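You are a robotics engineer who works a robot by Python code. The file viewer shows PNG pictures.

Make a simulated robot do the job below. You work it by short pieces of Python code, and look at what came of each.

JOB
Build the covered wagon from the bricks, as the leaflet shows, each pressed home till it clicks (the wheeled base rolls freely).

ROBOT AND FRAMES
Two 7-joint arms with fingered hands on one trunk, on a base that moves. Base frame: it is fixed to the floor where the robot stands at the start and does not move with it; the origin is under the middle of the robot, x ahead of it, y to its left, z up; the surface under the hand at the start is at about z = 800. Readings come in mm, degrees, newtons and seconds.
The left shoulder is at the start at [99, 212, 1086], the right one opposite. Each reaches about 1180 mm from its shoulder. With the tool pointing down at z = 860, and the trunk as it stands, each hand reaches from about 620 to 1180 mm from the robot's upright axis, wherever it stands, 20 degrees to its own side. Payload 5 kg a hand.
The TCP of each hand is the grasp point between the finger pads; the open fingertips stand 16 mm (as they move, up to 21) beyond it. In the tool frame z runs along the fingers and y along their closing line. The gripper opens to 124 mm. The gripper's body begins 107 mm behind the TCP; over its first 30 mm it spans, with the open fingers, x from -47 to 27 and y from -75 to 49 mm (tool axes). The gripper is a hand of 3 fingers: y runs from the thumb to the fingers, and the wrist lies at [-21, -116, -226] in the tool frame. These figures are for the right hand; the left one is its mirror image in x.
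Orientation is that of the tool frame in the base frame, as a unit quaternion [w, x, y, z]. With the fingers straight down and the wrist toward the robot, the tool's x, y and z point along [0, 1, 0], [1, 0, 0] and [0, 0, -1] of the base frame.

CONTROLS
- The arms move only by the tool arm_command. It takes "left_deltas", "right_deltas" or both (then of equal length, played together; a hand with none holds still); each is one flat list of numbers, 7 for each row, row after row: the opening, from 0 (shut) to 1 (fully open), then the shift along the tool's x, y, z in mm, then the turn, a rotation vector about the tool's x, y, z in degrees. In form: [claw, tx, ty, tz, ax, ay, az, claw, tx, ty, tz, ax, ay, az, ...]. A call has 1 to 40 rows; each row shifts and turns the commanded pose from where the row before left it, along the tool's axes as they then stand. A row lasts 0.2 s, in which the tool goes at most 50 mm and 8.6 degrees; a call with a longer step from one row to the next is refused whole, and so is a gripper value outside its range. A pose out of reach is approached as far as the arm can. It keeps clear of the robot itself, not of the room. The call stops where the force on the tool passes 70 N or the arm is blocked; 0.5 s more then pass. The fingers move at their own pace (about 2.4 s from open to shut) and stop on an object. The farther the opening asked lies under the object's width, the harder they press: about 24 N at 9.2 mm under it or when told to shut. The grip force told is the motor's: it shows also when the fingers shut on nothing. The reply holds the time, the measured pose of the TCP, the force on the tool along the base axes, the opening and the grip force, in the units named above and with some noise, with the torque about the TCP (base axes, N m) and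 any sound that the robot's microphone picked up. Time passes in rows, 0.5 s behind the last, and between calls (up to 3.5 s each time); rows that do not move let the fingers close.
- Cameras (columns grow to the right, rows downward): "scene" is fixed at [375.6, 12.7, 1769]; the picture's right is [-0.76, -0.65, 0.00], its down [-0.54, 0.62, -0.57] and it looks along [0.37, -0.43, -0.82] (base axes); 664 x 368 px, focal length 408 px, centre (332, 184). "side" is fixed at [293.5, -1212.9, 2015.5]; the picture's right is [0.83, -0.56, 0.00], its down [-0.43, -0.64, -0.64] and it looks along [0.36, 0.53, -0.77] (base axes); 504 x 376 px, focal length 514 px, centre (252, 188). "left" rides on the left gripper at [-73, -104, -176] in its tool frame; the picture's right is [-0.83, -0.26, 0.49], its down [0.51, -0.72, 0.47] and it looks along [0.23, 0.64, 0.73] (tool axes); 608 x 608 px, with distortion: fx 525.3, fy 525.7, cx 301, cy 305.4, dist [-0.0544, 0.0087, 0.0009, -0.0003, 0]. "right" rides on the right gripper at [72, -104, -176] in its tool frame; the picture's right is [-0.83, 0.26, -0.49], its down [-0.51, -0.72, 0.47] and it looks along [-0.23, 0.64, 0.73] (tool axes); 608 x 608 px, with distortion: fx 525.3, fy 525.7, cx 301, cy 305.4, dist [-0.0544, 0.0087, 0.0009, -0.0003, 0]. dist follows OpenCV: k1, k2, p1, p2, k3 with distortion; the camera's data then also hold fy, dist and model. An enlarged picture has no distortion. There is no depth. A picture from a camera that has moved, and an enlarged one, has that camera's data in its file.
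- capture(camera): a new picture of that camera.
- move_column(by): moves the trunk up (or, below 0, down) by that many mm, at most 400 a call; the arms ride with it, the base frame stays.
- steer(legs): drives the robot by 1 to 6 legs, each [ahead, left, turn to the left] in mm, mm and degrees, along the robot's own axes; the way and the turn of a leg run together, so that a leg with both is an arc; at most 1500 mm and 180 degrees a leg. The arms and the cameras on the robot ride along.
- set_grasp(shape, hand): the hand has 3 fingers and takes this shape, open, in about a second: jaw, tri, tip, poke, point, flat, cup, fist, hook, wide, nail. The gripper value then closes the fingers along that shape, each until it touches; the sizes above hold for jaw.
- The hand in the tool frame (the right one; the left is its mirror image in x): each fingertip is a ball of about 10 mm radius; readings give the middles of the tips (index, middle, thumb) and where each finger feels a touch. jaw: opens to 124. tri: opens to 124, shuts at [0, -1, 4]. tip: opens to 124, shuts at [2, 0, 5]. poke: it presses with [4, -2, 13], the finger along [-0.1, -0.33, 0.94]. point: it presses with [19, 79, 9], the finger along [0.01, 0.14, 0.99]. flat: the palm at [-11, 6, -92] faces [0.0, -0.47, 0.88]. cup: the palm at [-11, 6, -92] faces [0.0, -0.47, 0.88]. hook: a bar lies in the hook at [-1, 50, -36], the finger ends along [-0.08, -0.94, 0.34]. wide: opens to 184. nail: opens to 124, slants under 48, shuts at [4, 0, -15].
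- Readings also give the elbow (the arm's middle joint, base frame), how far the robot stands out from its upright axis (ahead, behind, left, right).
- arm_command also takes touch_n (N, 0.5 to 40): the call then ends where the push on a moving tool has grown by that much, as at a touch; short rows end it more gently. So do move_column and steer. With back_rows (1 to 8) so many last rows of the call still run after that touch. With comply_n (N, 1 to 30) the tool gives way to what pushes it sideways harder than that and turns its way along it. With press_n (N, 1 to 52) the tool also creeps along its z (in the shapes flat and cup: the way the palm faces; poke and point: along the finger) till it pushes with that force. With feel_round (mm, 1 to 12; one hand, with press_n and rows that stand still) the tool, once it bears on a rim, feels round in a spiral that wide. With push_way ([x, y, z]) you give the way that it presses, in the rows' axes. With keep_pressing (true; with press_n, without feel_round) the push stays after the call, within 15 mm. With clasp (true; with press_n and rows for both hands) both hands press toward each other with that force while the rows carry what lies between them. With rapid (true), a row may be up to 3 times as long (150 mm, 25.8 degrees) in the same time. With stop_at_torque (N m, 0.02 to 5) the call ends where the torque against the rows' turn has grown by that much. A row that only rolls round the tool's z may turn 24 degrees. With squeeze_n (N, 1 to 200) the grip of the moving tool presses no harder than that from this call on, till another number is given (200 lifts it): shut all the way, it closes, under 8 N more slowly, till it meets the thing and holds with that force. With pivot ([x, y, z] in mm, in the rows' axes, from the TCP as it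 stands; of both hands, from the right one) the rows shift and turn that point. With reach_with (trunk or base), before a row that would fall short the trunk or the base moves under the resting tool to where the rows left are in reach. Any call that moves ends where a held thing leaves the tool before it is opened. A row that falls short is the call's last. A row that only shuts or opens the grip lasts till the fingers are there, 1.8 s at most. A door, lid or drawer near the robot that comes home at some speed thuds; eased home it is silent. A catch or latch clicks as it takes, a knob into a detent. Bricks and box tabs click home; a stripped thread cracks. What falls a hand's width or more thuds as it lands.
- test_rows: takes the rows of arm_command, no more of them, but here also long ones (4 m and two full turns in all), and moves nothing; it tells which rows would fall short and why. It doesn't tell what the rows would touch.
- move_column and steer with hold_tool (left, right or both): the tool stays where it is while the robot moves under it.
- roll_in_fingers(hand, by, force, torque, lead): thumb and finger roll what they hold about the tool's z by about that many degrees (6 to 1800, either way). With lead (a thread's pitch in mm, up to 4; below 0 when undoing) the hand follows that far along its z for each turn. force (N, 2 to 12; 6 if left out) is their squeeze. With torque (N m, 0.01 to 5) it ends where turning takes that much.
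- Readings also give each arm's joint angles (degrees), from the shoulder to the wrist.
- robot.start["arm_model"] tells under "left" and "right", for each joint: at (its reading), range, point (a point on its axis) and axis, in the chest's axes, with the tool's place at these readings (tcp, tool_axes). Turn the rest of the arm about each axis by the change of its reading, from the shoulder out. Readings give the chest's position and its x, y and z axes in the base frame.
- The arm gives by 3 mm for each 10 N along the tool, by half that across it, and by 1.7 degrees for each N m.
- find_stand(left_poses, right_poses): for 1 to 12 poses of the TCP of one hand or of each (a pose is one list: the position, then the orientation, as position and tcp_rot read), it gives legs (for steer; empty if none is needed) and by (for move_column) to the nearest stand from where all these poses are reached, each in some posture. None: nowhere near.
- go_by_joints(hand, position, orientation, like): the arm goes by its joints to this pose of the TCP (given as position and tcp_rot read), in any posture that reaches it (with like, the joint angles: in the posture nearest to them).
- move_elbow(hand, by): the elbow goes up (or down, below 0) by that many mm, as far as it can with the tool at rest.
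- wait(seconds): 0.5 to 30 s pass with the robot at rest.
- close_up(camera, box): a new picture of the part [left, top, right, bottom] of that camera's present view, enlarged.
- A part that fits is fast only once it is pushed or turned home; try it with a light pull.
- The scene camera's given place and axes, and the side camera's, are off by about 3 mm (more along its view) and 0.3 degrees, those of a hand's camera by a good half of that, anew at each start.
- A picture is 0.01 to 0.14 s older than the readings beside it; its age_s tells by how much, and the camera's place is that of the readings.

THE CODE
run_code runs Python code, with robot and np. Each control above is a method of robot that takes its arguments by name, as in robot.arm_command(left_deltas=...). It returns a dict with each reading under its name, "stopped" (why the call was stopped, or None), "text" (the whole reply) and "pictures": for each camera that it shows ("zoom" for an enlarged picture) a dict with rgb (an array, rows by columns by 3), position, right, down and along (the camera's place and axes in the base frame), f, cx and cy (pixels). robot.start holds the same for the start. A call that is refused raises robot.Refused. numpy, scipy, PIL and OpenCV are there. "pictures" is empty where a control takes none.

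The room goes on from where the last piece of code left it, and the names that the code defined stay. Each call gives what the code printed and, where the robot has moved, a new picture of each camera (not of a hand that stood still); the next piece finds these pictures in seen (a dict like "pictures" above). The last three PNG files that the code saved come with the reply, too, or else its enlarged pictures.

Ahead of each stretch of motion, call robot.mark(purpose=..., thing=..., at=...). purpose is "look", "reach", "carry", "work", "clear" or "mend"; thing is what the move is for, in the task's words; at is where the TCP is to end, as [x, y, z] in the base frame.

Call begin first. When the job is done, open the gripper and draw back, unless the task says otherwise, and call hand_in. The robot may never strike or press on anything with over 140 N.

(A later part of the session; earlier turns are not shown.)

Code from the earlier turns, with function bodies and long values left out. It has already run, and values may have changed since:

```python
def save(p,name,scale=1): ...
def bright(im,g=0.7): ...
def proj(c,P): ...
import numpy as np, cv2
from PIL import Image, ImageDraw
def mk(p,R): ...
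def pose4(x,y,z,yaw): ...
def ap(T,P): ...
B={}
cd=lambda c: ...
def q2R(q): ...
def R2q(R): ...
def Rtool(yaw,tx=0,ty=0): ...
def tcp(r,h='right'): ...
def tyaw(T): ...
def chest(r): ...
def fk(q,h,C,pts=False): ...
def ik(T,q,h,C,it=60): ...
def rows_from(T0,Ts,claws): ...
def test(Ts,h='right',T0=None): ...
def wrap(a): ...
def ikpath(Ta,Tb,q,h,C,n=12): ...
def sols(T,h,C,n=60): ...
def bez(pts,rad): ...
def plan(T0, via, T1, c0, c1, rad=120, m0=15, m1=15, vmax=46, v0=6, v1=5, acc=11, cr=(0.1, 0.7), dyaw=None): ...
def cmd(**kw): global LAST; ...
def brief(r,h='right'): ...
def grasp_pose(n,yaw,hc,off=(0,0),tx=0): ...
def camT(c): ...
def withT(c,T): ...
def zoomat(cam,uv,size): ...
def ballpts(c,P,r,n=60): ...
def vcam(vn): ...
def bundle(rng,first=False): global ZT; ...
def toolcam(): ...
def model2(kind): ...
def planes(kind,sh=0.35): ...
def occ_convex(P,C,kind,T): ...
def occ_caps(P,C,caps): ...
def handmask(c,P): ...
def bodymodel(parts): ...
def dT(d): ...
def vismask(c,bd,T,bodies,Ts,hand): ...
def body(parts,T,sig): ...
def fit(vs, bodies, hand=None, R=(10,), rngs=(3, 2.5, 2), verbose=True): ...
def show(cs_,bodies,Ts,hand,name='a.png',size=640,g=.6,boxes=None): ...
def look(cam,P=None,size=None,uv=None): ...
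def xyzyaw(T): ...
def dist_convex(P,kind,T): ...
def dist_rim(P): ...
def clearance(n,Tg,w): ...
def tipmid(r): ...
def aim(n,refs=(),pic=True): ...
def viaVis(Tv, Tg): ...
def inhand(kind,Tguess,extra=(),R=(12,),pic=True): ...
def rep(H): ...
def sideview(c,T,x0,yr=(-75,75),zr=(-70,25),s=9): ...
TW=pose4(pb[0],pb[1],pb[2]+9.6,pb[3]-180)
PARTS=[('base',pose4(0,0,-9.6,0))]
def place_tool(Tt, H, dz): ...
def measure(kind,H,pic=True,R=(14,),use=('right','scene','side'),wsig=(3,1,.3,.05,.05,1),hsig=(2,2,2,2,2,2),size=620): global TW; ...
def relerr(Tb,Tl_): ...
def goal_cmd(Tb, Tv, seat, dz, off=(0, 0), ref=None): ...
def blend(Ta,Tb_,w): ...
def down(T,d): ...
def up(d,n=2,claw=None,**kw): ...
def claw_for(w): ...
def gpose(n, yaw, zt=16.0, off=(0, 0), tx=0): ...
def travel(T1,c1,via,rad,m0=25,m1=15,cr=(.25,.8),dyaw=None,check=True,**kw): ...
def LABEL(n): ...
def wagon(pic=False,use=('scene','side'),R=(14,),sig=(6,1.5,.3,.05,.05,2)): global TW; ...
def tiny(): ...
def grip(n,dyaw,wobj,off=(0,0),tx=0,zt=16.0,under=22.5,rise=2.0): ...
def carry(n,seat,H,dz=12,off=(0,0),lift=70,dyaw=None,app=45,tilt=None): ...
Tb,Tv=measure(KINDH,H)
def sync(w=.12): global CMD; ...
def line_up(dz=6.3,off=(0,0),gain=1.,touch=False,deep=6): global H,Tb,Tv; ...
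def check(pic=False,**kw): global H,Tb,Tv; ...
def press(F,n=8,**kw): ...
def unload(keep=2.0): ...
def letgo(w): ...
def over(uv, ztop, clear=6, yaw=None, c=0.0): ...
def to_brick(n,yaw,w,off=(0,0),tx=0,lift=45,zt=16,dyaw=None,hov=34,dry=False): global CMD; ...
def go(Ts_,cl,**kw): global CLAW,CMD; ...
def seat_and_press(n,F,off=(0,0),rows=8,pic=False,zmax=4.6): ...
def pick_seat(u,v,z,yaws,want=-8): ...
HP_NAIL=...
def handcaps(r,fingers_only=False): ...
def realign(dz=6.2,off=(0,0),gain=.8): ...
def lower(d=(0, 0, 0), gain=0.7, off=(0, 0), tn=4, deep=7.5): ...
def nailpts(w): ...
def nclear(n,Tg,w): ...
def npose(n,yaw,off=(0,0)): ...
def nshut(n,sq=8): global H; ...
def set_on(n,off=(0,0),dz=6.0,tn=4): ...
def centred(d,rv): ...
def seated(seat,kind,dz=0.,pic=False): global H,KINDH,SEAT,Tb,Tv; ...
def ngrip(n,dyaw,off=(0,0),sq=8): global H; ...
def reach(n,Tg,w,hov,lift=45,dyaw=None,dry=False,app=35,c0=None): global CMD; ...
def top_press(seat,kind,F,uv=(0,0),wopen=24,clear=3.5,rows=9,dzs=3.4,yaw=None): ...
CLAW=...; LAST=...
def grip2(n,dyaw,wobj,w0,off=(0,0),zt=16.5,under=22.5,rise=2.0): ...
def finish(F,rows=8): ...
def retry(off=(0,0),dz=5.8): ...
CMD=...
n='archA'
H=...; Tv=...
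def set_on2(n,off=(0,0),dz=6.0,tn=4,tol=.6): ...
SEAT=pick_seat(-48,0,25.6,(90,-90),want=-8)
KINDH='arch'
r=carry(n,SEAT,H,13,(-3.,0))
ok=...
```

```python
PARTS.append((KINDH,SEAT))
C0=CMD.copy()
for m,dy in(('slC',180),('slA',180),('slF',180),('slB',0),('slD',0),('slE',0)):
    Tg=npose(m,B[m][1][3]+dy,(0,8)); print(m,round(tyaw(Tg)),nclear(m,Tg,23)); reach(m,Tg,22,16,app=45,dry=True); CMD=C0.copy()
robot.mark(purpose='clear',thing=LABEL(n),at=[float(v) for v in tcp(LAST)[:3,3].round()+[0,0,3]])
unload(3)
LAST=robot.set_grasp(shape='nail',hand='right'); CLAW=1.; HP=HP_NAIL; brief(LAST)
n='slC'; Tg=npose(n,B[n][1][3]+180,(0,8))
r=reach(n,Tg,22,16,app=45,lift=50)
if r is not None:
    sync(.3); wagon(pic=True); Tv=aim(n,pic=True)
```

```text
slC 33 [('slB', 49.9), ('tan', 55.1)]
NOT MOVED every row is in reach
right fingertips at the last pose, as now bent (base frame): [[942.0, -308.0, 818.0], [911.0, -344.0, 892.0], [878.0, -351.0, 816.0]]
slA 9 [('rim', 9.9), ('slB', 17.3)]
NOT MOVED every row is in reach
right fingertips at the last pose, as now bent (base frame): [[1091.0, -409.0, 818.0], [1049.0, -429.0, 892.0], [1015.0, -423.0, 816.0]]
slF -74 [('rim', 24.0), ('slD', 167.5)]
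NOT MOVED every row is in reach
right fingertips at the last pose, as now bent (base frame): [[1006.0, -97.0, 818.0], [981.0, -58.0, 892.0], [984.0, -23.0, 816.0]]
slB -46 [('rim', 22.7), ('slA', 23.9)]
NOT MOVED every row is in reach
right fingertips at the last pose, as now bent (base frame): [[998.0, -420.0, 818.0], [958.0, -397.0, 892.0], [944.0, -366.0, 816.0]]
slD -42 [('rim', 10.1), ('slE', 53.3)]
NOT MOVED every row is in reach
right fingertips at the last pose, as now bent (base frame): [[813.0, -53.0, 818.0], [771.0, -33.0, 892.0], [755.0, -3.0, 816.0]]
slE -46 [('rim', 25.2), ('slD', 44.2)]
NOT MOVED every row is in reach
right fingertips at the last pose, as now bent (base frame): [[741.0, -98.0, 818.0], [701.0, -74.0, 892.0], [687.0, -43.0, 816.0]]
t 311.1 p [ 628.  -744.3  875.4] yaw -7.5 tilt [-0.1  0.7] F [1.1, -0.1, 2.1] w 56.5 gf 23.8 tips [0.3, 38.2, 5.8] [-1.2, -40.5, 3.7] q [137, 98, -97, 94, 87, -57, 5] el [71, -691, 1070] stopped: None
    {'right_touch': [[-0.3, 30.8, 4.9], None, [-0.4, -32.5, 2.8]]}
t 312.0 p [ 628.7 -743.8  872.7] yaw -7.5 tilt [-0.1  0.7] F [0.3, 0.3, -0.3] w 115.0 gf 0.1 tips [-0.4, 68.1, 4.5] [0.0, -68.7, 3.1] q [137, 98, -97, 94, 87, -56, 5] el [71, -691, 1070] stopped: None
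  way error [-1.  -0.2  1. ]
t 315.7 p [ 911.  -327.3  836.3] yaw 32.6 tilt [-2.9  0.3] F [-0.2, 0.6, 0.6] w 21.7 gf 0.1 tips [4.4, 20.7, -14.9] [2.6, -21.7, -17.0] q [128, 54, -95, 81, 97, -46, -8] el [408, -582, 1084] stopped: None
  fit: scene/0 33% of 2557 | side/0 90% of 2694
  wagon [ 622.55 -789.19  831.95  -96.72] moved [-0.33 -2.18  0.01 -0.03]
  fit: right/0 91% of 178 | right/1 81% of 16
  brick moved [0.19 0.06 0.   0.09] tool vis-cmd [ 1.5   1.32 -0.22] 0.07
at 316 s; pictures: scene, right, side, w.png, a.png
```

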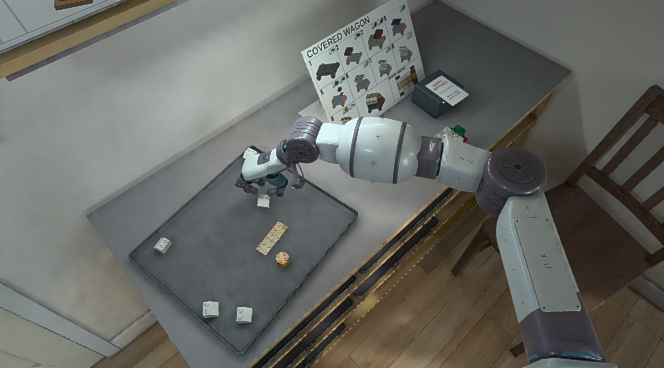

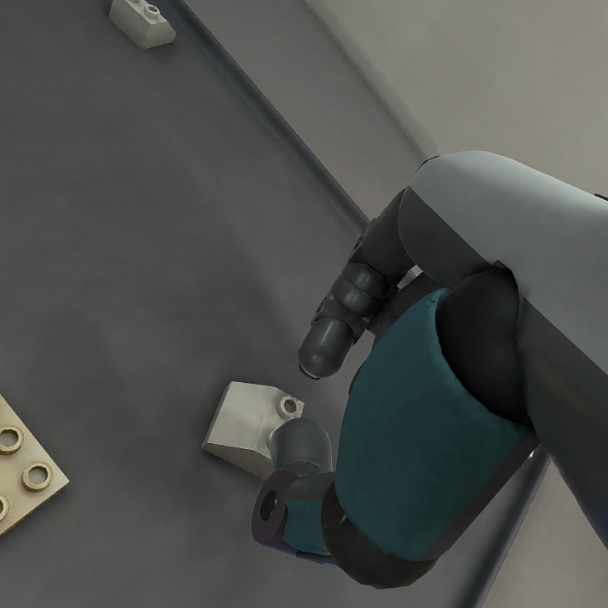

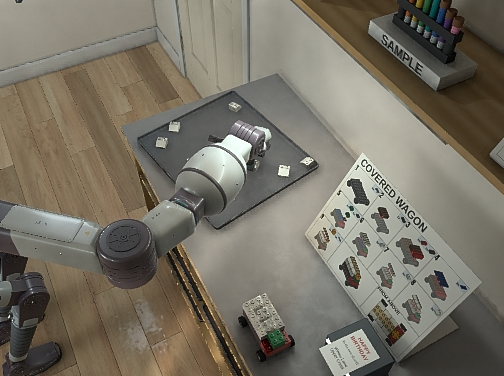

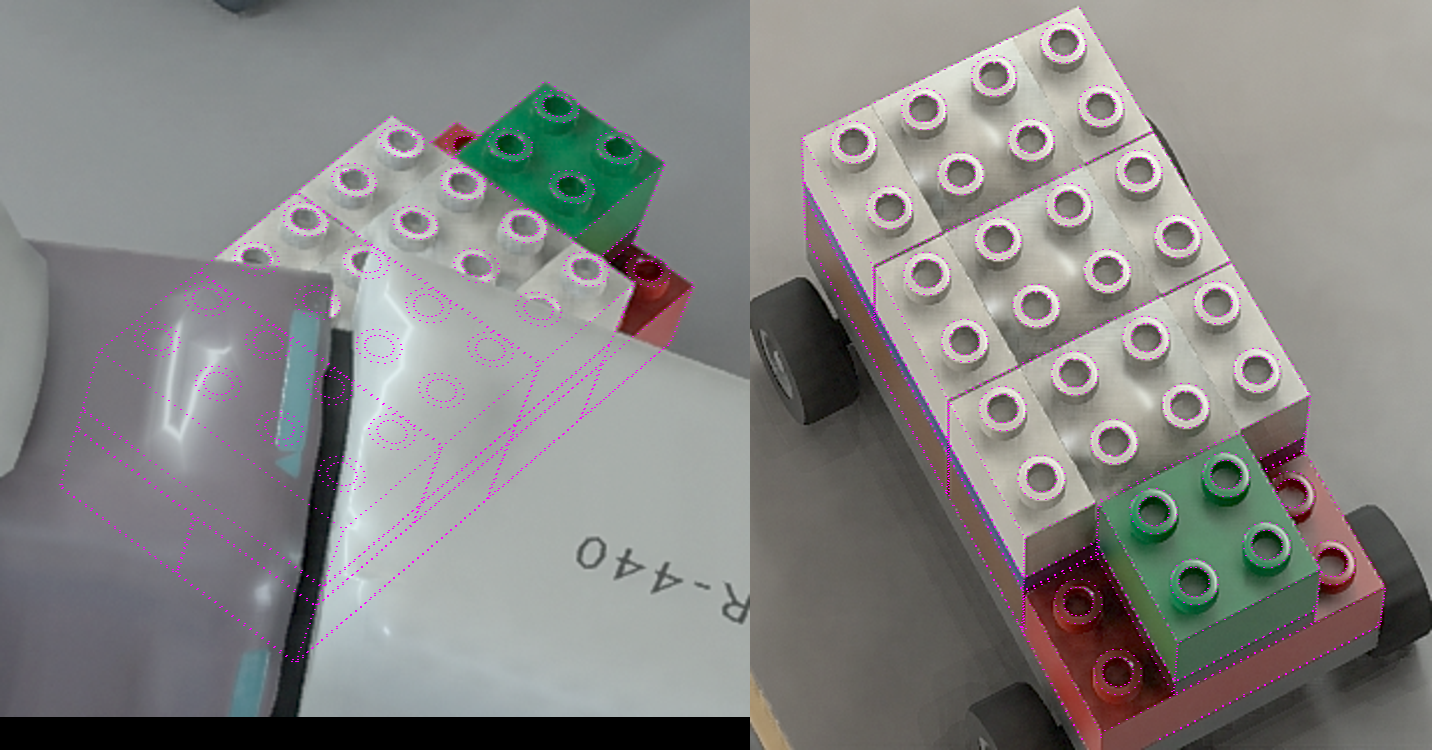

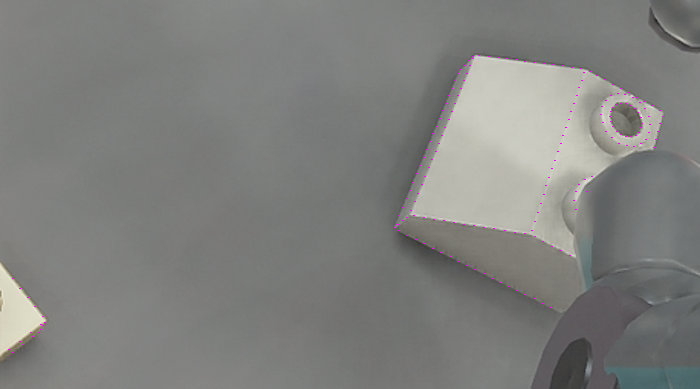

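```python
c=look('right',uv=(310,400),size=130)
Tt=camT(c)@np.linalg.inv(toolcam())
im=Image.fromarray(bright(c['rgb'],.55)).resize((1216,1216),Image.BICUBIC)
from PIL import ImageDraw
dr=ImageDraw.Draw(im)
t=LAST['right_fingertips']; print(t)
for P,col in((t[0],'red'),(t[2],'blue')):
    uv=proj(c,ap(Tt,np.array([P])))[0]*2; dr.ellipse([uv[0]-4,uv[1]-4,uv[0]+4,uv[1]+4],fill=col)
for y in(12,14,16,18):
    for x in(-2,0,2,4,6,8,10):
        uv=proj(c,ap(Tt,np.array([[x,y,-4.5]])))[0]*2; dr.ellipse([uv[0]-2,uv[1]-2,uv[0]+2,uv[1]+2],fill='yellow' if x!=4 else 'magenta')
im.save('z1.png')
P=ap(tcp(LAST),[3.7,0,-8])
c2=look('scene',P,size=60); save(c2,'z2.png',1.6)
```

```text
[[4.4, 20.7, -14.9], [-12.9, -4.4, -57.1], [2.6, -21.7, -17.0]]
at 316 s; pictures: z1.png, z2.png
```

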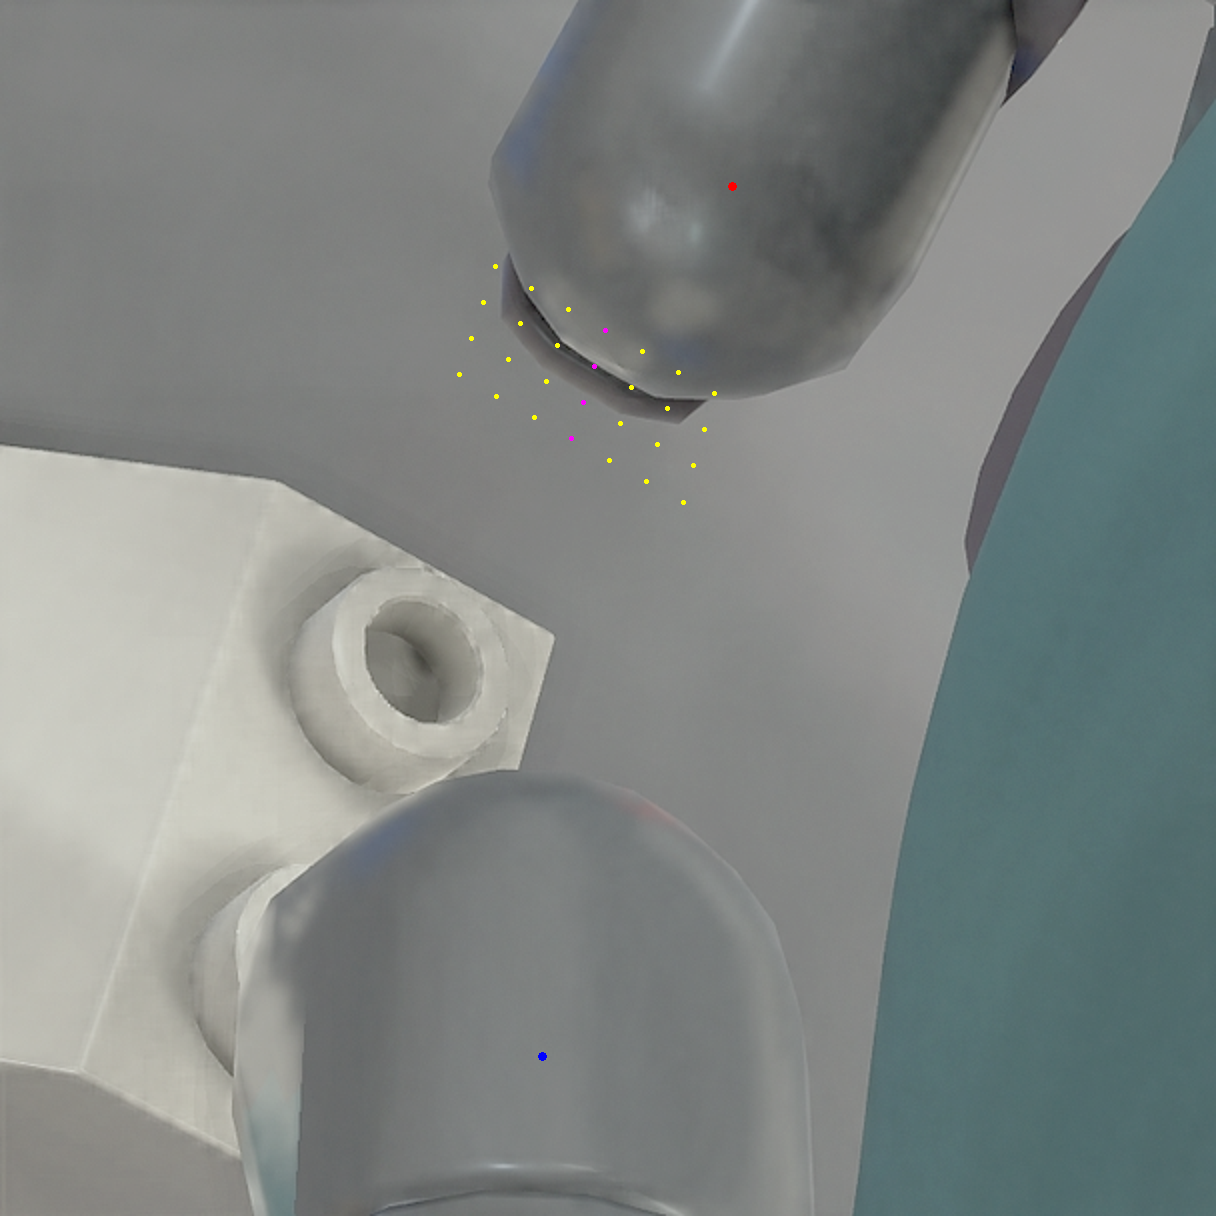

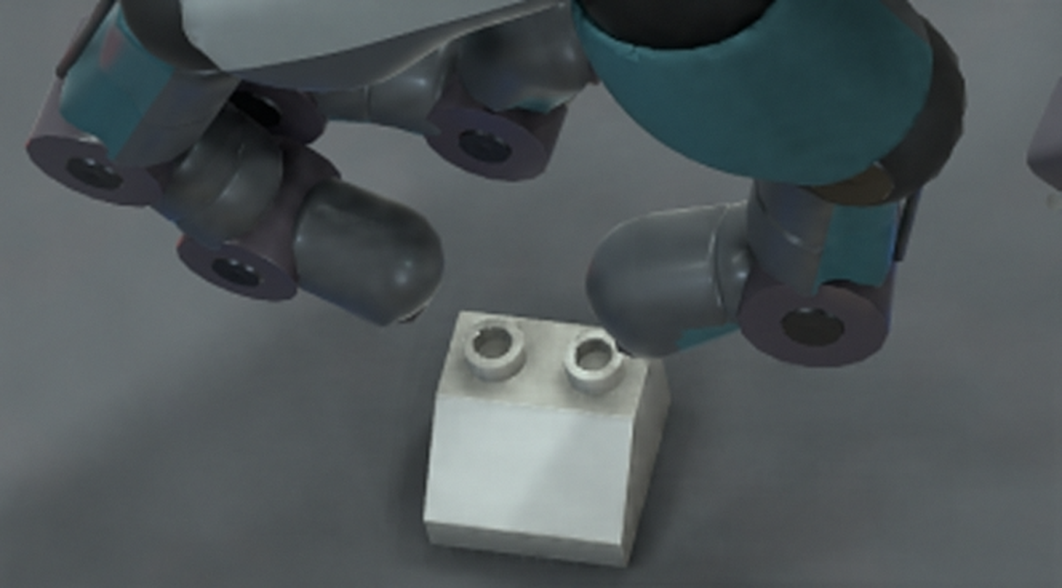

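```python
ok=ngrip(n,180,(0,8)); print(ok)
H,Ts,Tv=inhand('slope',tcp(LAST)@H,pic=True); rep(H)
P=ap(tcp(LAST),[3.7,0,0]); c2=look('scene',P,size=60); save(c2,'z2.png',1.6)
```

```text
fit: right/0 90% of 178 | right/1 81% of 16
  brick moved [0.04 0.01 0.   0.02] tool vis-cmd [ 1.52  1.33 -0.2 ] 0.09
t 318.3 p [ 909.7 -326.2  818.9] yaw 32.6 tilt [-2.9  0.3] F [0.0, -1.0, 0.0] w 21.7 gf 0.0 tips [4.4, 20.7, -14.9] [3.1, -21.4, -17.1] q [127, 54, -96, 82, 97, -45, -8] el [406, -579, 1077] stopped: stopped in row 10 (right hand): the force on the tool changed by as much as was asked; the commanded pose now lies on the row's line, as far along as the tool got
    {'right_touch': [None, None, [-2.7, -14.9, -5.8]], 'stopped in row 10 (right hand)': "the force on the tool changed by as much as was asked; the commanded pose now lies on the row's line, as far along as the tool got"}
  fit: right/0 80% of 150 | right/1 72% of 37
  brick moved [-0.26 -0.02 -0.   -0.14] tool vis-cmd [ 1.51 -0.56 -0.08] -0.05
  grip point off by [-0.59  0.53 -0.47]
t 320.1 p [ 909.8 -326.5  819.1] yaw 32.6 tilt [-3.1  0.1] F [0.8, 0.1, 3.6] w 17.7 gf 7.7 tips [4.7, 18.5, -13.9] [3.0, -20.1, -16.1] q [127, 54, -96, 81, 97, -45, -8] el [406, -579, 1077] stopped: None
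    {'right_mean force': [-0.13, -0.49, 2.82], 'right_touch': [[2.7, 11.8, -6.2], None, [2.3, -13.1, -6.8]]}
t 321.0 p [ 910.9 -327.3  829.1] yaw 32.6 tilt [-3.1  0.1] F [0.1, -0.2, -0.2] w 17.4 gf 7.5 tips [4.7, 18.5, -13.9] [3.0, -20.1, -16.1] q [128, 55, -96, 82, 97, -46, -8] el [405, -581, 1084] stopped: None
    {'right_touch': [[3.4, 12.5, -5.5], None, [1.9, -11.5, -6.3]]}
  fit: right/0 79% of 138
  in hand: bottom centre [11.54 -2.34 14.34] up [-0.01  3.77] x-axis heading -90.39
True
  fit: right/0 79% of 137
  in hand: bottom centre [11.57 -2.38 14.28] up [-0.12  3.81] x-axis heading -90.42
at 321 s; pictures: scene, right, side, none.png, a.png, z2.png
```

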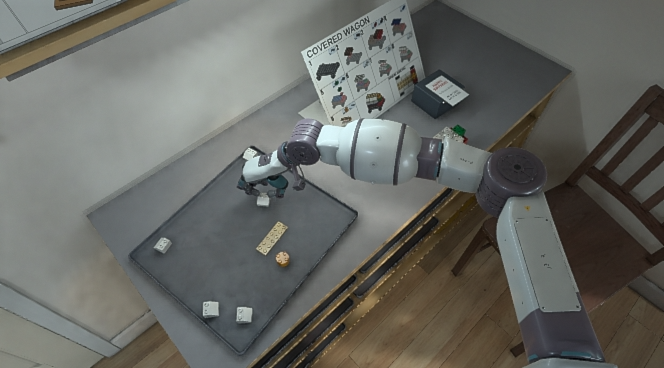

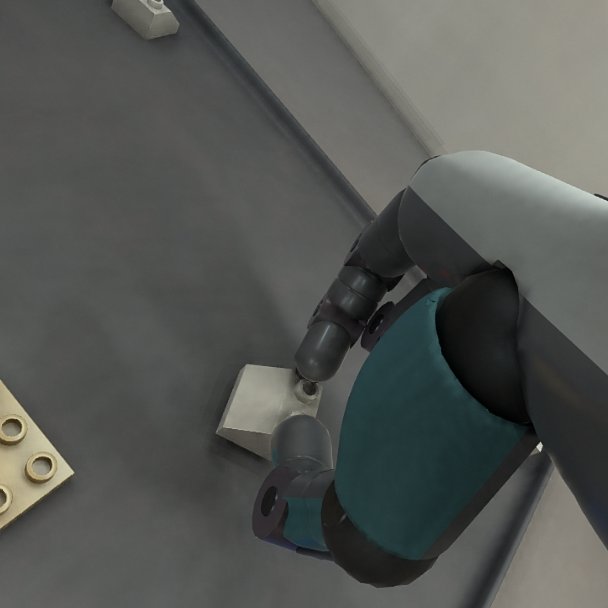

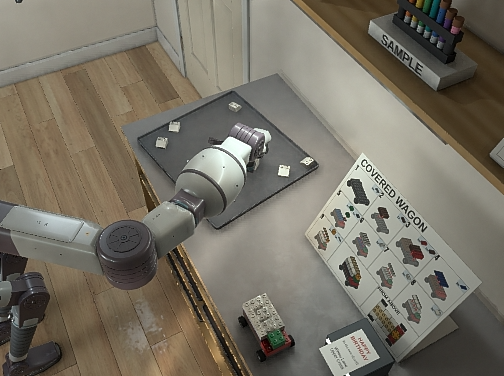

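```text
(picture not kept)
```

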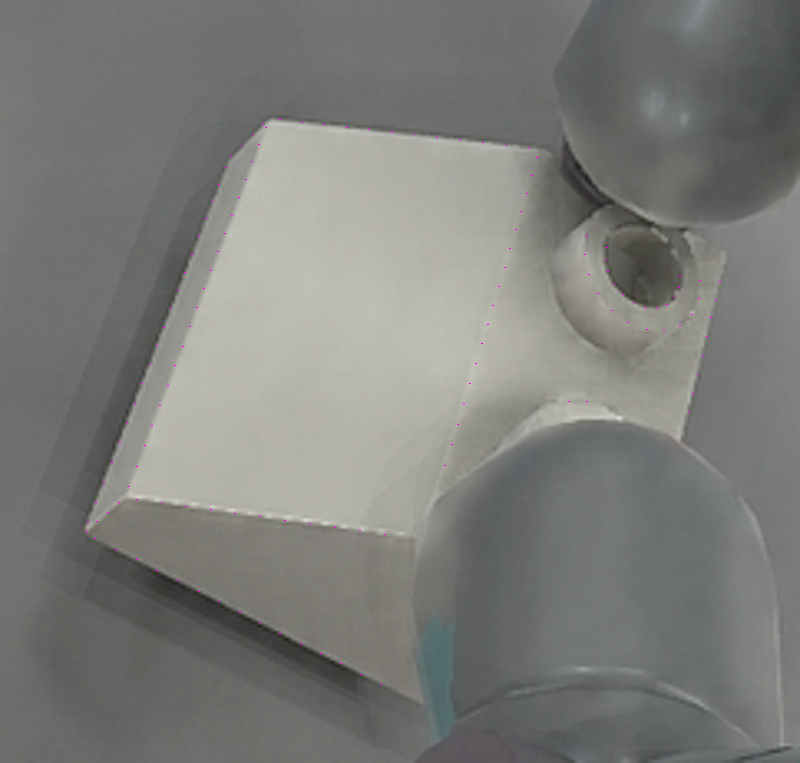

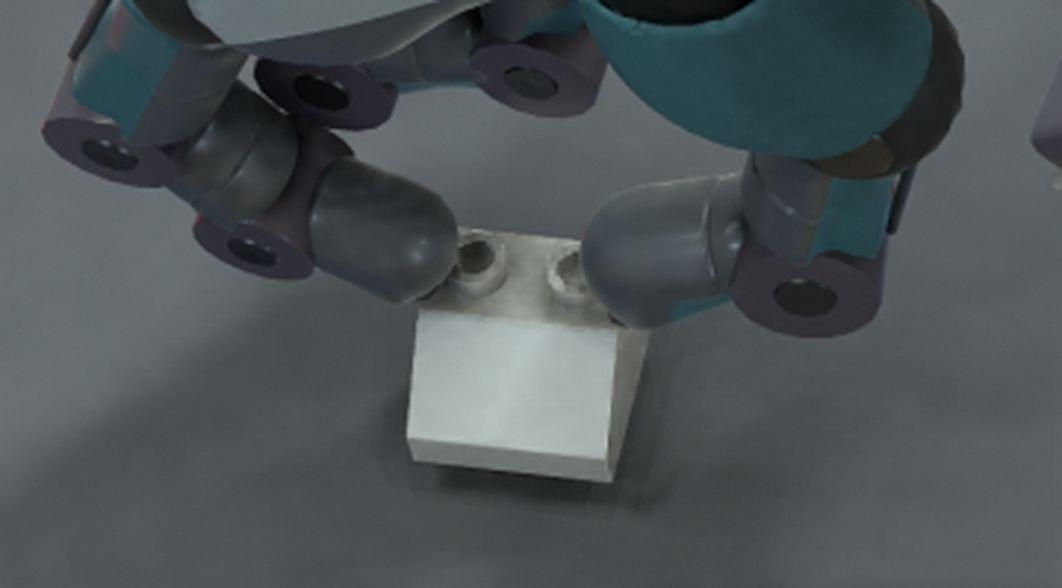

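```python
SEAT=pose4(-48,16,44.8,180); KINDH='slope'
print(tyaw(TW@SEAT@np.linalg.inv(H)))
r=carry(n,SEAT,H,13,(0,0),tilt=True,lift=60)
if r is not None and not r['stopped']: d,rv=check(True)
```

```text
-97.13601009499598
  way error [-1.  -1.3  1.7]
t 326.0 p [ 631.4 -744.7  905.9] yaw -97.1 tilt [-4.   0.1] F [0.0, 0.2, 0.0] w 17.4 gf 7.7 tips [4.7, 18.5, -13.9] [3.0, -20.1, -16.1] q [137, 83, -98, 97, 52, -105, 104] el [194, -686, 1100] stopped: None
    {'right_touch': [[3.2, 11.9, -6.5], None, [2.5, -12.8, -6.9]]}
  fit: right/0 81% of 150 | right/1 85% of 1464 | scene/0 88% of 63 | scene/1 56% of 1845 | side/1 88% of 1971
  wagon [ 622.71 -789.23  831.93  -96.74] tool vis-read [ 0.34  0.55 -0.97] vis-cmd [-0.67 -0.76  0.73]
  brick from its seat (u,v,z) [ 1.04 -0.91 13.45] turn about u,v,z [-0.59 -0.55  0.18]
  in hand: bottom centre [11.39 -2.23 14.64] up [0.62 3.54] x-axis heading -90.39
at 326 s; pictures: scene, right, side, a.png
```

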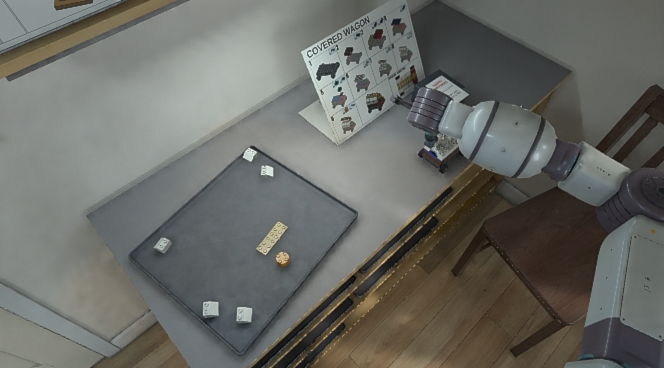

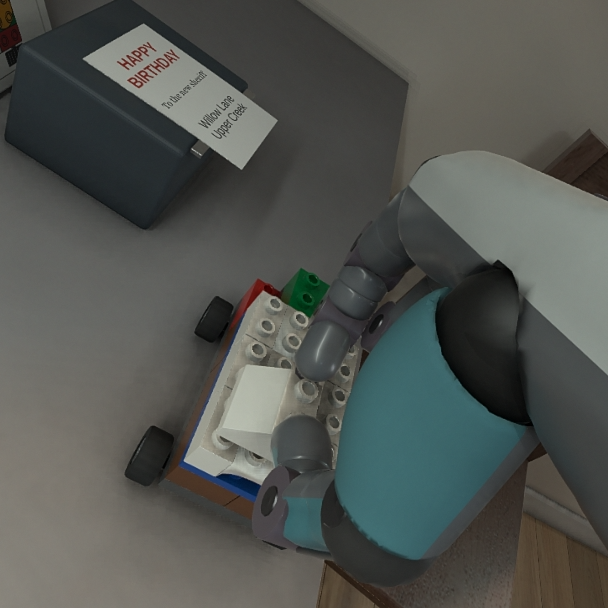

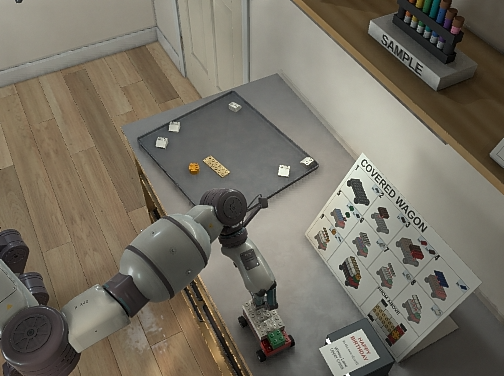

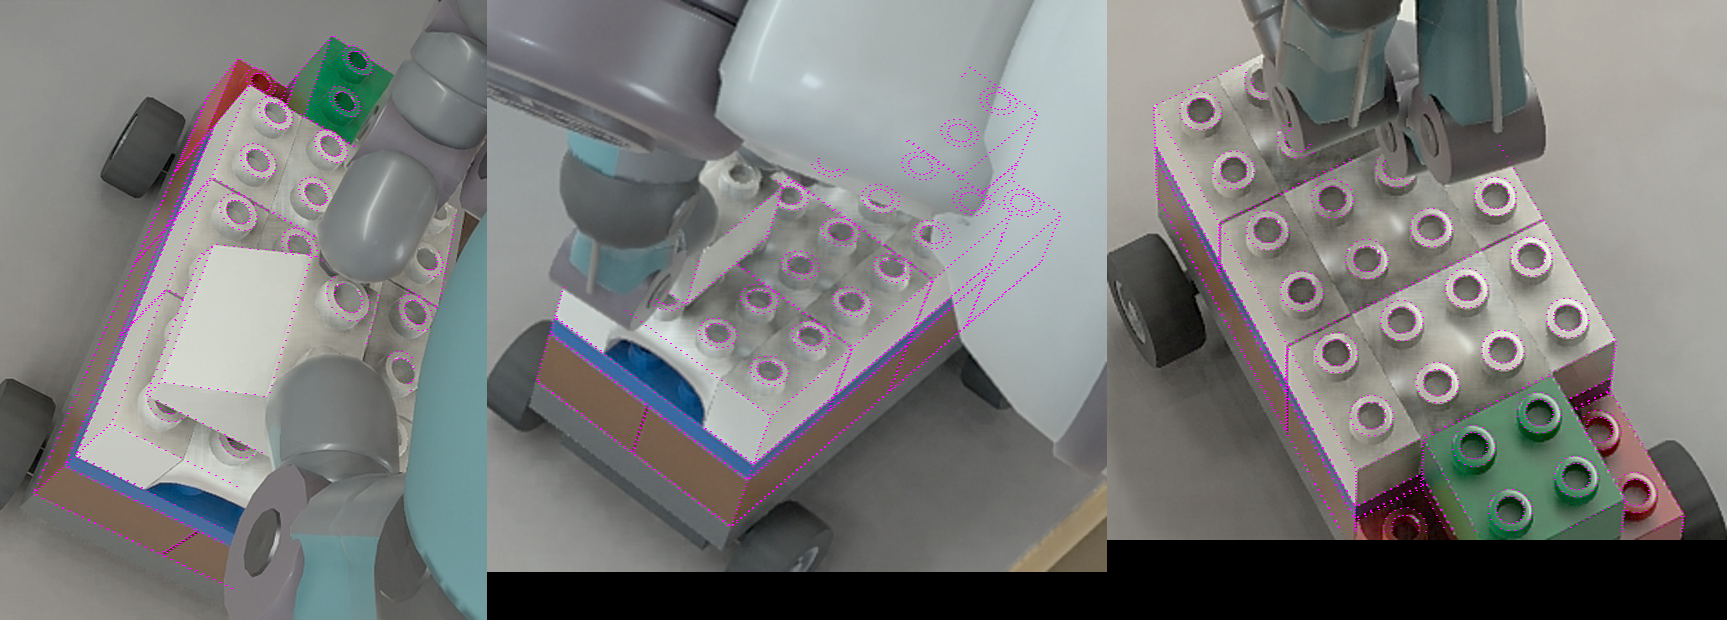

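```python
d,rv=set_on2(n,(0,0),tn=3); print(centred(d,rv)); d,rv=check(True)
```

```text
t 326.9 p [ 632.9 -743.8  897.8] yaw -97.0 tilt [-3.6  0.5] F [-0.4, 0.4, 0.3] w 17.4 gf 8.4 tips [4.7, 18.5, -13.9] [3.0, -20.1, -16.1] q [136, 83, -98, 97, 52, -105, 105] el [191, -682, 1101] stopped: None
    {'right_touch': [[3.0, 11.7, -5.6], None, [1.4, -13.1, -6.7]]}
  fit: right/0 80% of 141 | right/1 86% of 1354 | scene/0 85% of 62 | scene/1 54% of 1791 | side/1 84% of 1964
  wagon [ 622.66 -789.17  831.9   -96.73] tool vis-read [-0.33  0.49  0.27] vis-cmd [ 0.31  0.55 -1.05]
  brick from its seat (u,v,z) [ 0.12 -0.02  6.65] turn about u,v,z [-0.4  -0.25  0.12]
  in hand: bottom centre [11.38 -2.19 14.7 ] up [0.8  3.47] x-axis heading -90.32
t 328.5 p [ 633.4 -743.   894.4] yaw -97.0 tilt [-3.6  0.5] F [-0.9, -0.4, -1.2] w 17.3 gf 7.9 tips [4.7, 18.5, -13.9] [3.0, -20.1, -16.1] q [136, 83, -98, 97, 52, -104, 105] el [191, -682, 1101] stopped: stopped in row 6 (right hand): the force on the tool changed by as much as was asked; the commanded pose now lies on the row's line, as far along as the tool got
    {'right_touch': [[3.4, 12.5, -6.4], None, [2.3, -12.9, -7.0]], 'stopped in row 6 (right hand)': "the force on the tool changed by as much as was asked; the commanded pose now lies on the row's line, as far along as the tool got"}
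  fit: right/0 81% of 139 | right/1 84% of 1327 | scene/0 90% of 64 | scene/1 50% of 1750 | side/1 85% of 1959
  wagon [ 622.84 -789.34  831.84  -96.9 ] tool vis-read [-0.84 -0.19 -0.06] vis-cmd [-0.34  0.61  5.54]
  brick from its seat (u,v,z) [-0.23  0.09  3.2 ] turn about u,v,z [ 0.6  -0.19  0.  ]
  in hand: bottom centre [11.87 -2.19 14.47] up [-0.21  3.51] x-axis heading -90.0
True
  fit: right/0 80% of 139 | right/1 84% of 1329 | scene/0 85% of 64 | scene/1 51% of 1750 | side/1 84% of 1954
  wagon [ 622.87 -789.34  831.8   -96.91] tool vis-read [-0.8  -0.18 -0.08] vis-cmd [-0.3   0.62  5.52]
  brick from its seat (u,v,z) [-0.25  0.1   3.2 ] turn about u,v,z [ 0.73 -0.13 -0.  ]
  in hand: bottom centre [11.89 -2.2  14.49] up [-0.33  3.56] x-axis heading -90.0
at 329 s; pictures: scene, right, side, none.png, a.png
```

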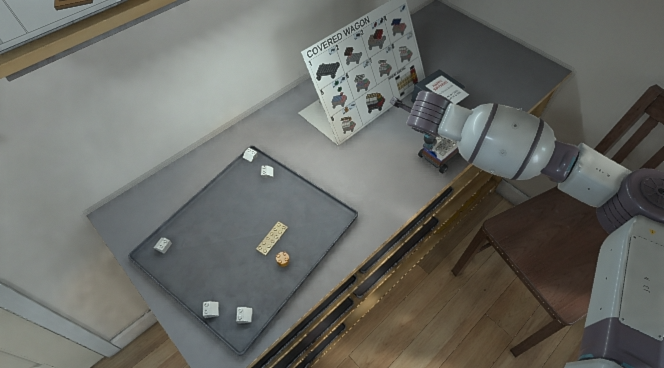

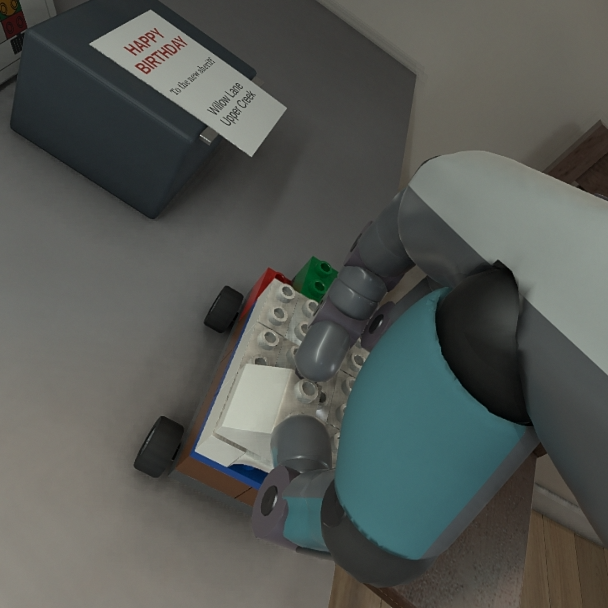

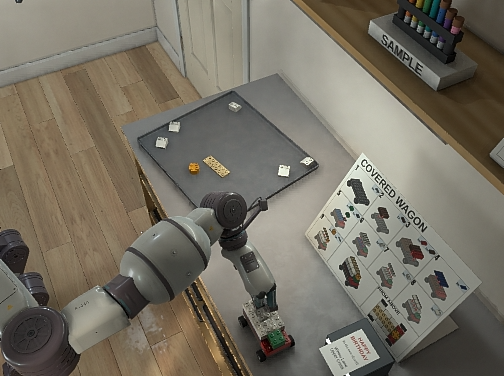

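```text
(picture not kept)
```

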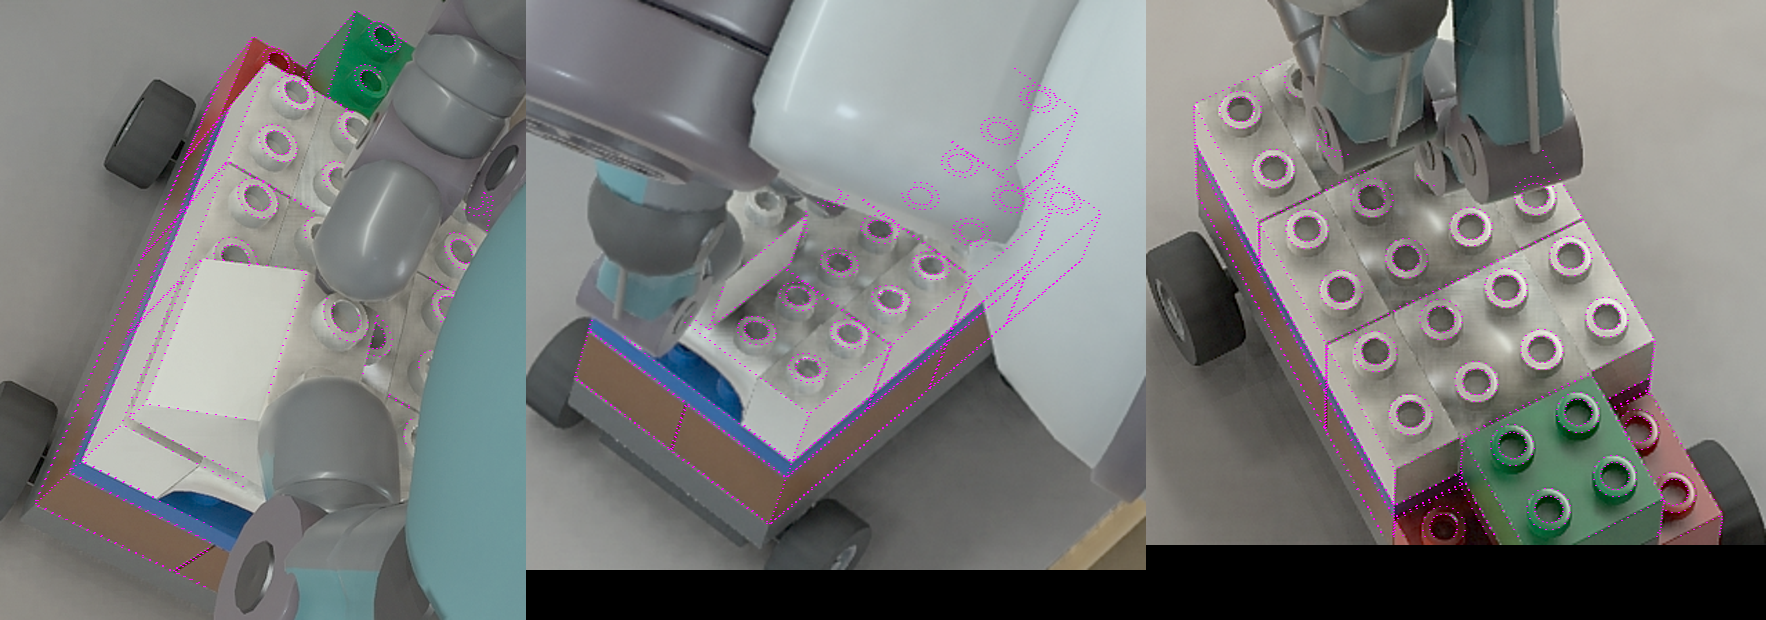

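```python
def vway(): return [float(v) for v in (tcp(LAST)[:3,:3].T@np.array([0,0,-1.])).round(4)]
def finish(F,rows=8):
    r=press(F,rows,push_way=vway()); ok='click' in str(r.get('heard')); print('CLICK' if ok else 'no click'); d,rv=check(True); return ok
ok=finish(24)
```

```text
t 330.3 p [ 633.1 -741.6  890.3] yaw -97.0 tilt [-3.7  1.1] F [0.2, 0.4, 23.7] w 20.9 gf 7.9 tips [4.7, 18.5, -15.1] [3.5, -19.5, -18.2] q [135, 83, -98, 97, 52, -103, 106] el [191, -681, 1098] stopped: None
    {'right_mean force': [-0.67, 0.04, 16.49], 'right_touch': [[4.6, 13.1, -8.5], None, [0.1, -14.2, -7.9]], 'heard': 'click'}
CLICK
  fit: right/0 73% of 139 | right/1 81% of 1292 | scene/0 87% of 47 | scene/1 47% of 1695 | side/1 84% of 1956
  wagon [ 623.03 -787.72  831.79  -96.91] tool vis-read [-0.12  0.32 -1.1 ] vis-cmd [-0.42  1.72 -5.2 ]
  brick from its seat (u,v,z) [-0.17  0.14  0.08] turn about u,v,z [ 0.71 -0.01  0.08]
  in hand: bottom centre [11.62 -1.74 12.67] up [0.31 3.76] x-axis heading -90.13
at 330 s; pictures: scene, right, side, a.png
```

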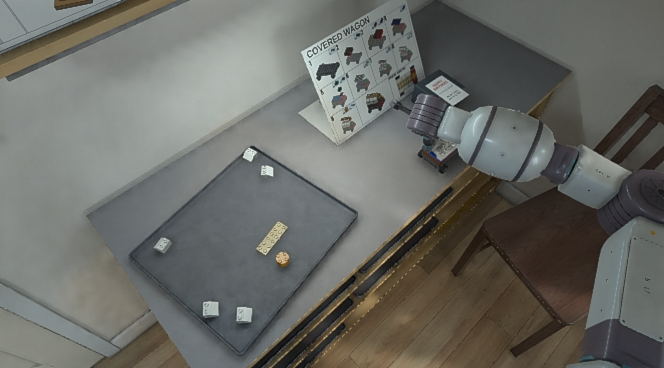

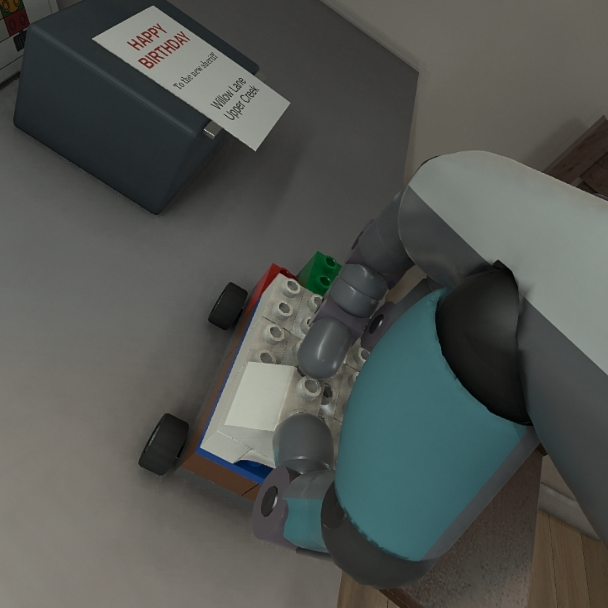

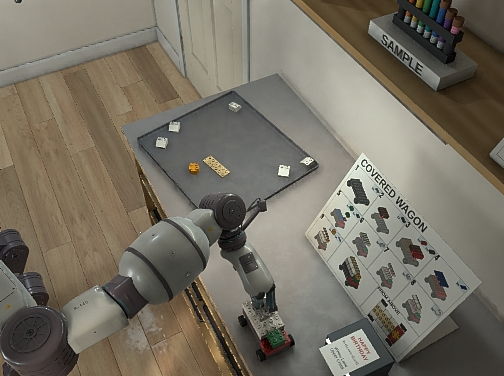

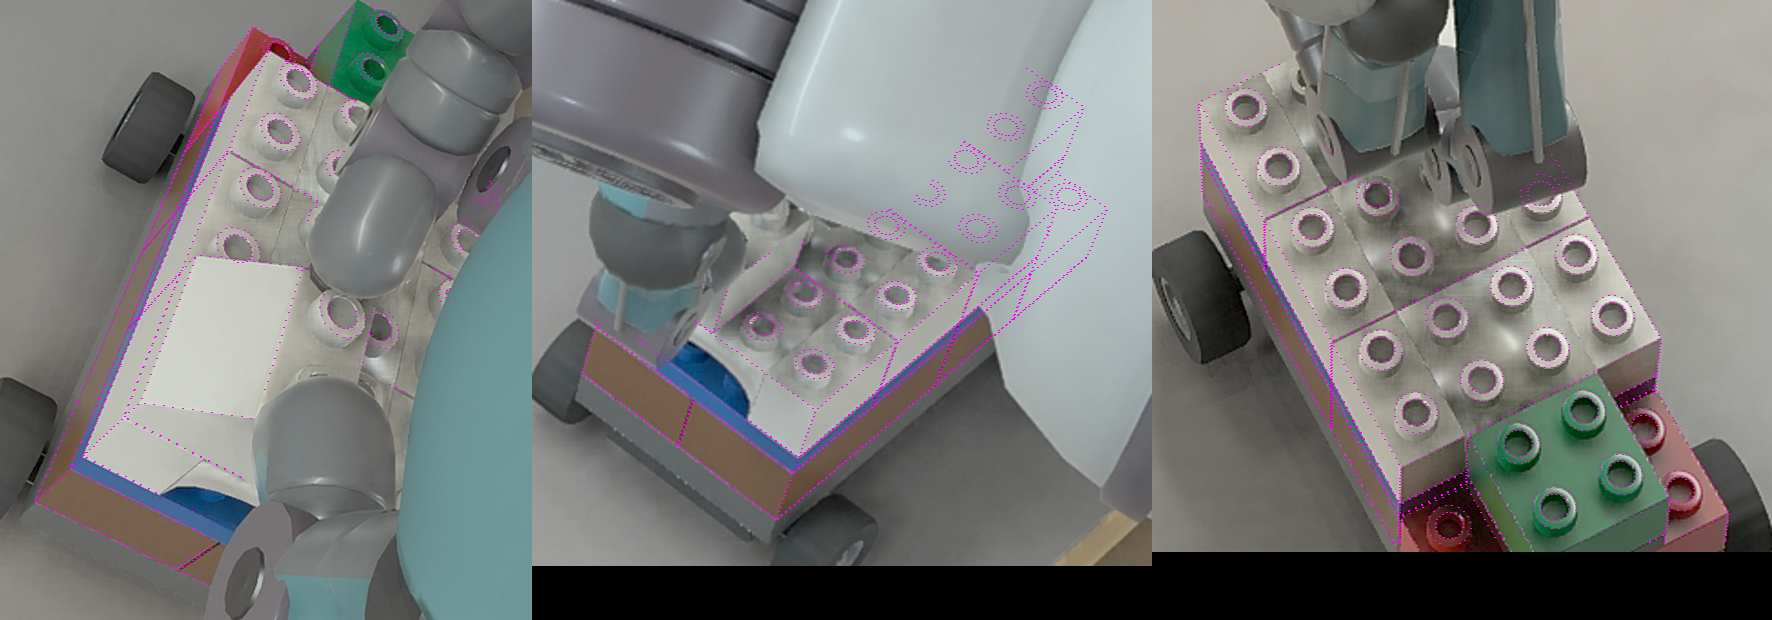

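```python
PARTS.append((KINDH,SEAT))
robot.mark(purpose='clear',thing=LABEL(n),at=[float(v) for v in tcp(LAST)[:3,3].round()+[0,0,3]])
unload(1.5); letgo(25)
NT=-.5; NMID=np.array([3.7,-.25,-4.2])
n='slA'; Tg=npose(n,B[n][1][3]+180,(0,8))
r=reach(n,Tg,22,16,app=45,lift=40)
if r is not None:
    sync(.3); wagon(); print(r['right_fingertips'])
    ok=ngrip(n,180,(0,8)); print(ok)
    if ok: H,Ts,Tv=inhand('slope',tcp(LAST)@H,pic=True); rep(H)
```

```text
t 331.3 p [ 632.3 -743.6  891.7] yaw -97.0 tilt [-3.4  0.7] F [1.0, 0.7, 0.9] w 17.4 gf 7.3 tips [6.2, 18.7, -13.7] [3.1, -20.5, -16.0] q [135, 84, -97, 97, 52, -104, 106] el [188, -682, 1099] stopped: None
    {'right_touch': [[3.3, 12.4, -6.9], None, [2.8, -13.6, -6.9]]}
t 332.6 p [ 632.  -743.4  892.1] yaw -97.1 tilt [-3.4  0.9] F [-0.1, -0.1, 0.8] w 24.3 gf 0.1 tips [4.3, 22.5, -14.4] [2.5, -23.4, -17.4] q [135, 84, -97, 97, 52, -104, 106] el [188, -682, 1099] stopped: None
    {'right_mean force': [0.2, 0.1, -0.18]}
  way error [3.1 0.3 0.2]
t 337.0 p [1057.9 -413.3  836.2] yaw 9.5 tilt [-0.5 -0. ] F [-0.7, -0.4, -0.2] w 21.3 gf 0.0 tips [4.7, 20.9, -14.1] [3.4, -21.4, -16.3] q [122, 37, -86, 44, 88, -52, -3] el [504, -469, 1068] stopped: None
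  fit: scene/0 80% of 2526 | side/0 87% of 2728
  wagon [ 622.11 -789.58  831.88  -96.32] moved [-0.92 -1.86  0.09  0.6 ]
[[4.7, 20.9, -14.1], [-12.7, -4.1, -56.6], [3.4, -21.4, -16.3]]
  fit: right/0 80% of 169 | right/1 96% of 151
  brick moved [0.11 0.11 0.   0.  ] tool vis-cmd [-0.85  0.34  0.77] 0.23
t 339.6 p [1052.9 -414.4  820. ] yaw 9.5 tilt [-0.5 -0. ] F [-0.1, 0.6, 1.0] w 22.0 gf 0.0 tips [5.5, 21.3, -14.8] [2.8, -22.3, -17.4] q [122, 38, -88, 45, 89, -50, -3] el [501, -476, 1062] stopped: stopped in row 10 (right hand): the force on the tool changed by as much as was asked; the commanded pose now lies on the row's line, as far along as the tool got
    {'right_touch': [[9.1, 14.6, -5.4], None, None], 'stopped in row 10 (right hand)': "the force on the tool changed by as much as was asked; the commanded pose now lies on the row's line, as far along as the tool got"}
  fit: right/0 79% of 169 | right/1 91% of 169
  brick moved [-0.16 -0.14 -0.   -0.09] tool vis-cmd [ 1.    0.44 -0.49] 0.34
  grip point off by [ 0.17  0.89 -0.48]
t 341.1 p [1052.9 -414.5  820.4] yaw 9.5 tilt [-0.5 -0. ] F [0.7, -1.1, 1.7] w 17.6 gf 8.0 tips [5.3, 18.4, -14.7] [3.2, -21.1, -15.8] q [122, 38, -88, 45, 89, -50, -3] el [501, -476, 1062] stopped: None
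    {'right_mean force': [0.44, -0.28, 1.77], 'right_touch': [[3.6, 12.1, -6.5], None, [3.1, -12.7, -5.8]]}
t 342.0 p [1053.4 -414.1  829.8] yaw 9.5 tilt [-0.5 -0. ] F [-0.4, 0.3, -0.2] w 16.6 gf 7.9 tips [4.4, 17.6, -13.6] [3.2, -21.1, -15.8] q [123, 38, -87, 45, 89, -51, -2] el [500, -477, 1065] stopped: None
    {'right_touch': [[3.1, 11.8, -5.7], None, [3.2, -13.9, -6.0]]}
  fit: right/0 80% of 150
  in hand: bottom centre [12.11 -1.58 15.13] up [0.12 1.23] x-axis heading -89.73
True
  fit: right/0 80% of 149
  in hand: bottom centre [12.14 -1.66 15.01] up [0.11 1.3 ] x-axis heading -89.72
at 342 s; pictures: scene, right, side, none.png, a.png
```

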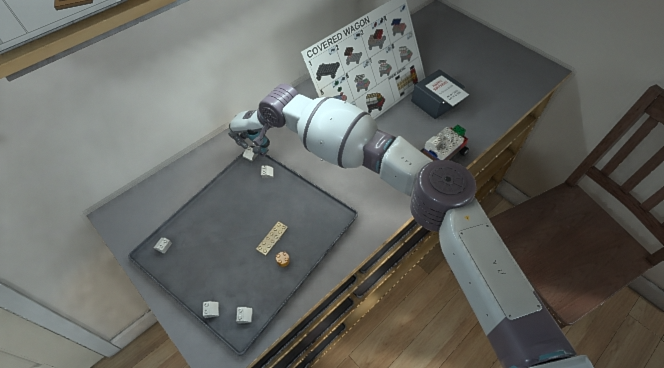

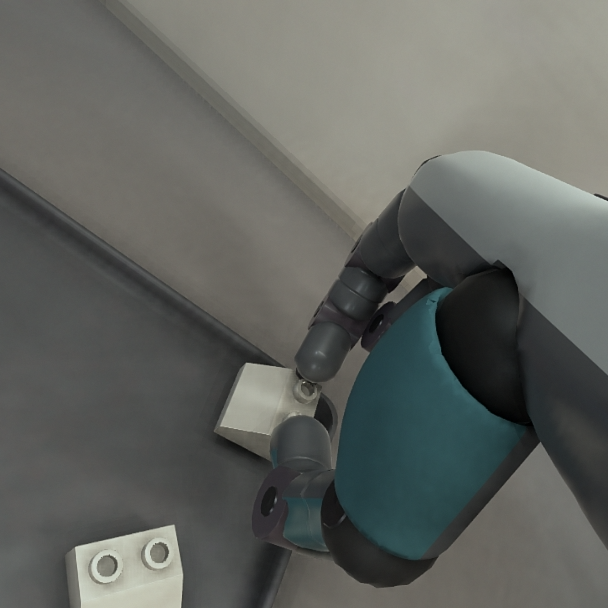

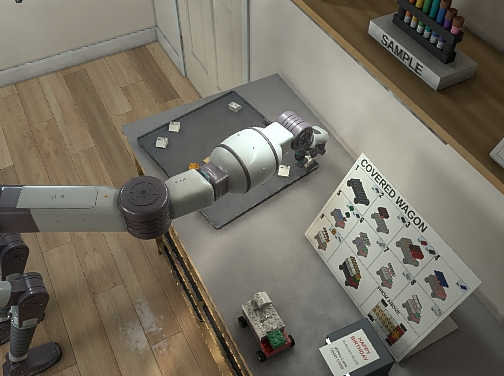

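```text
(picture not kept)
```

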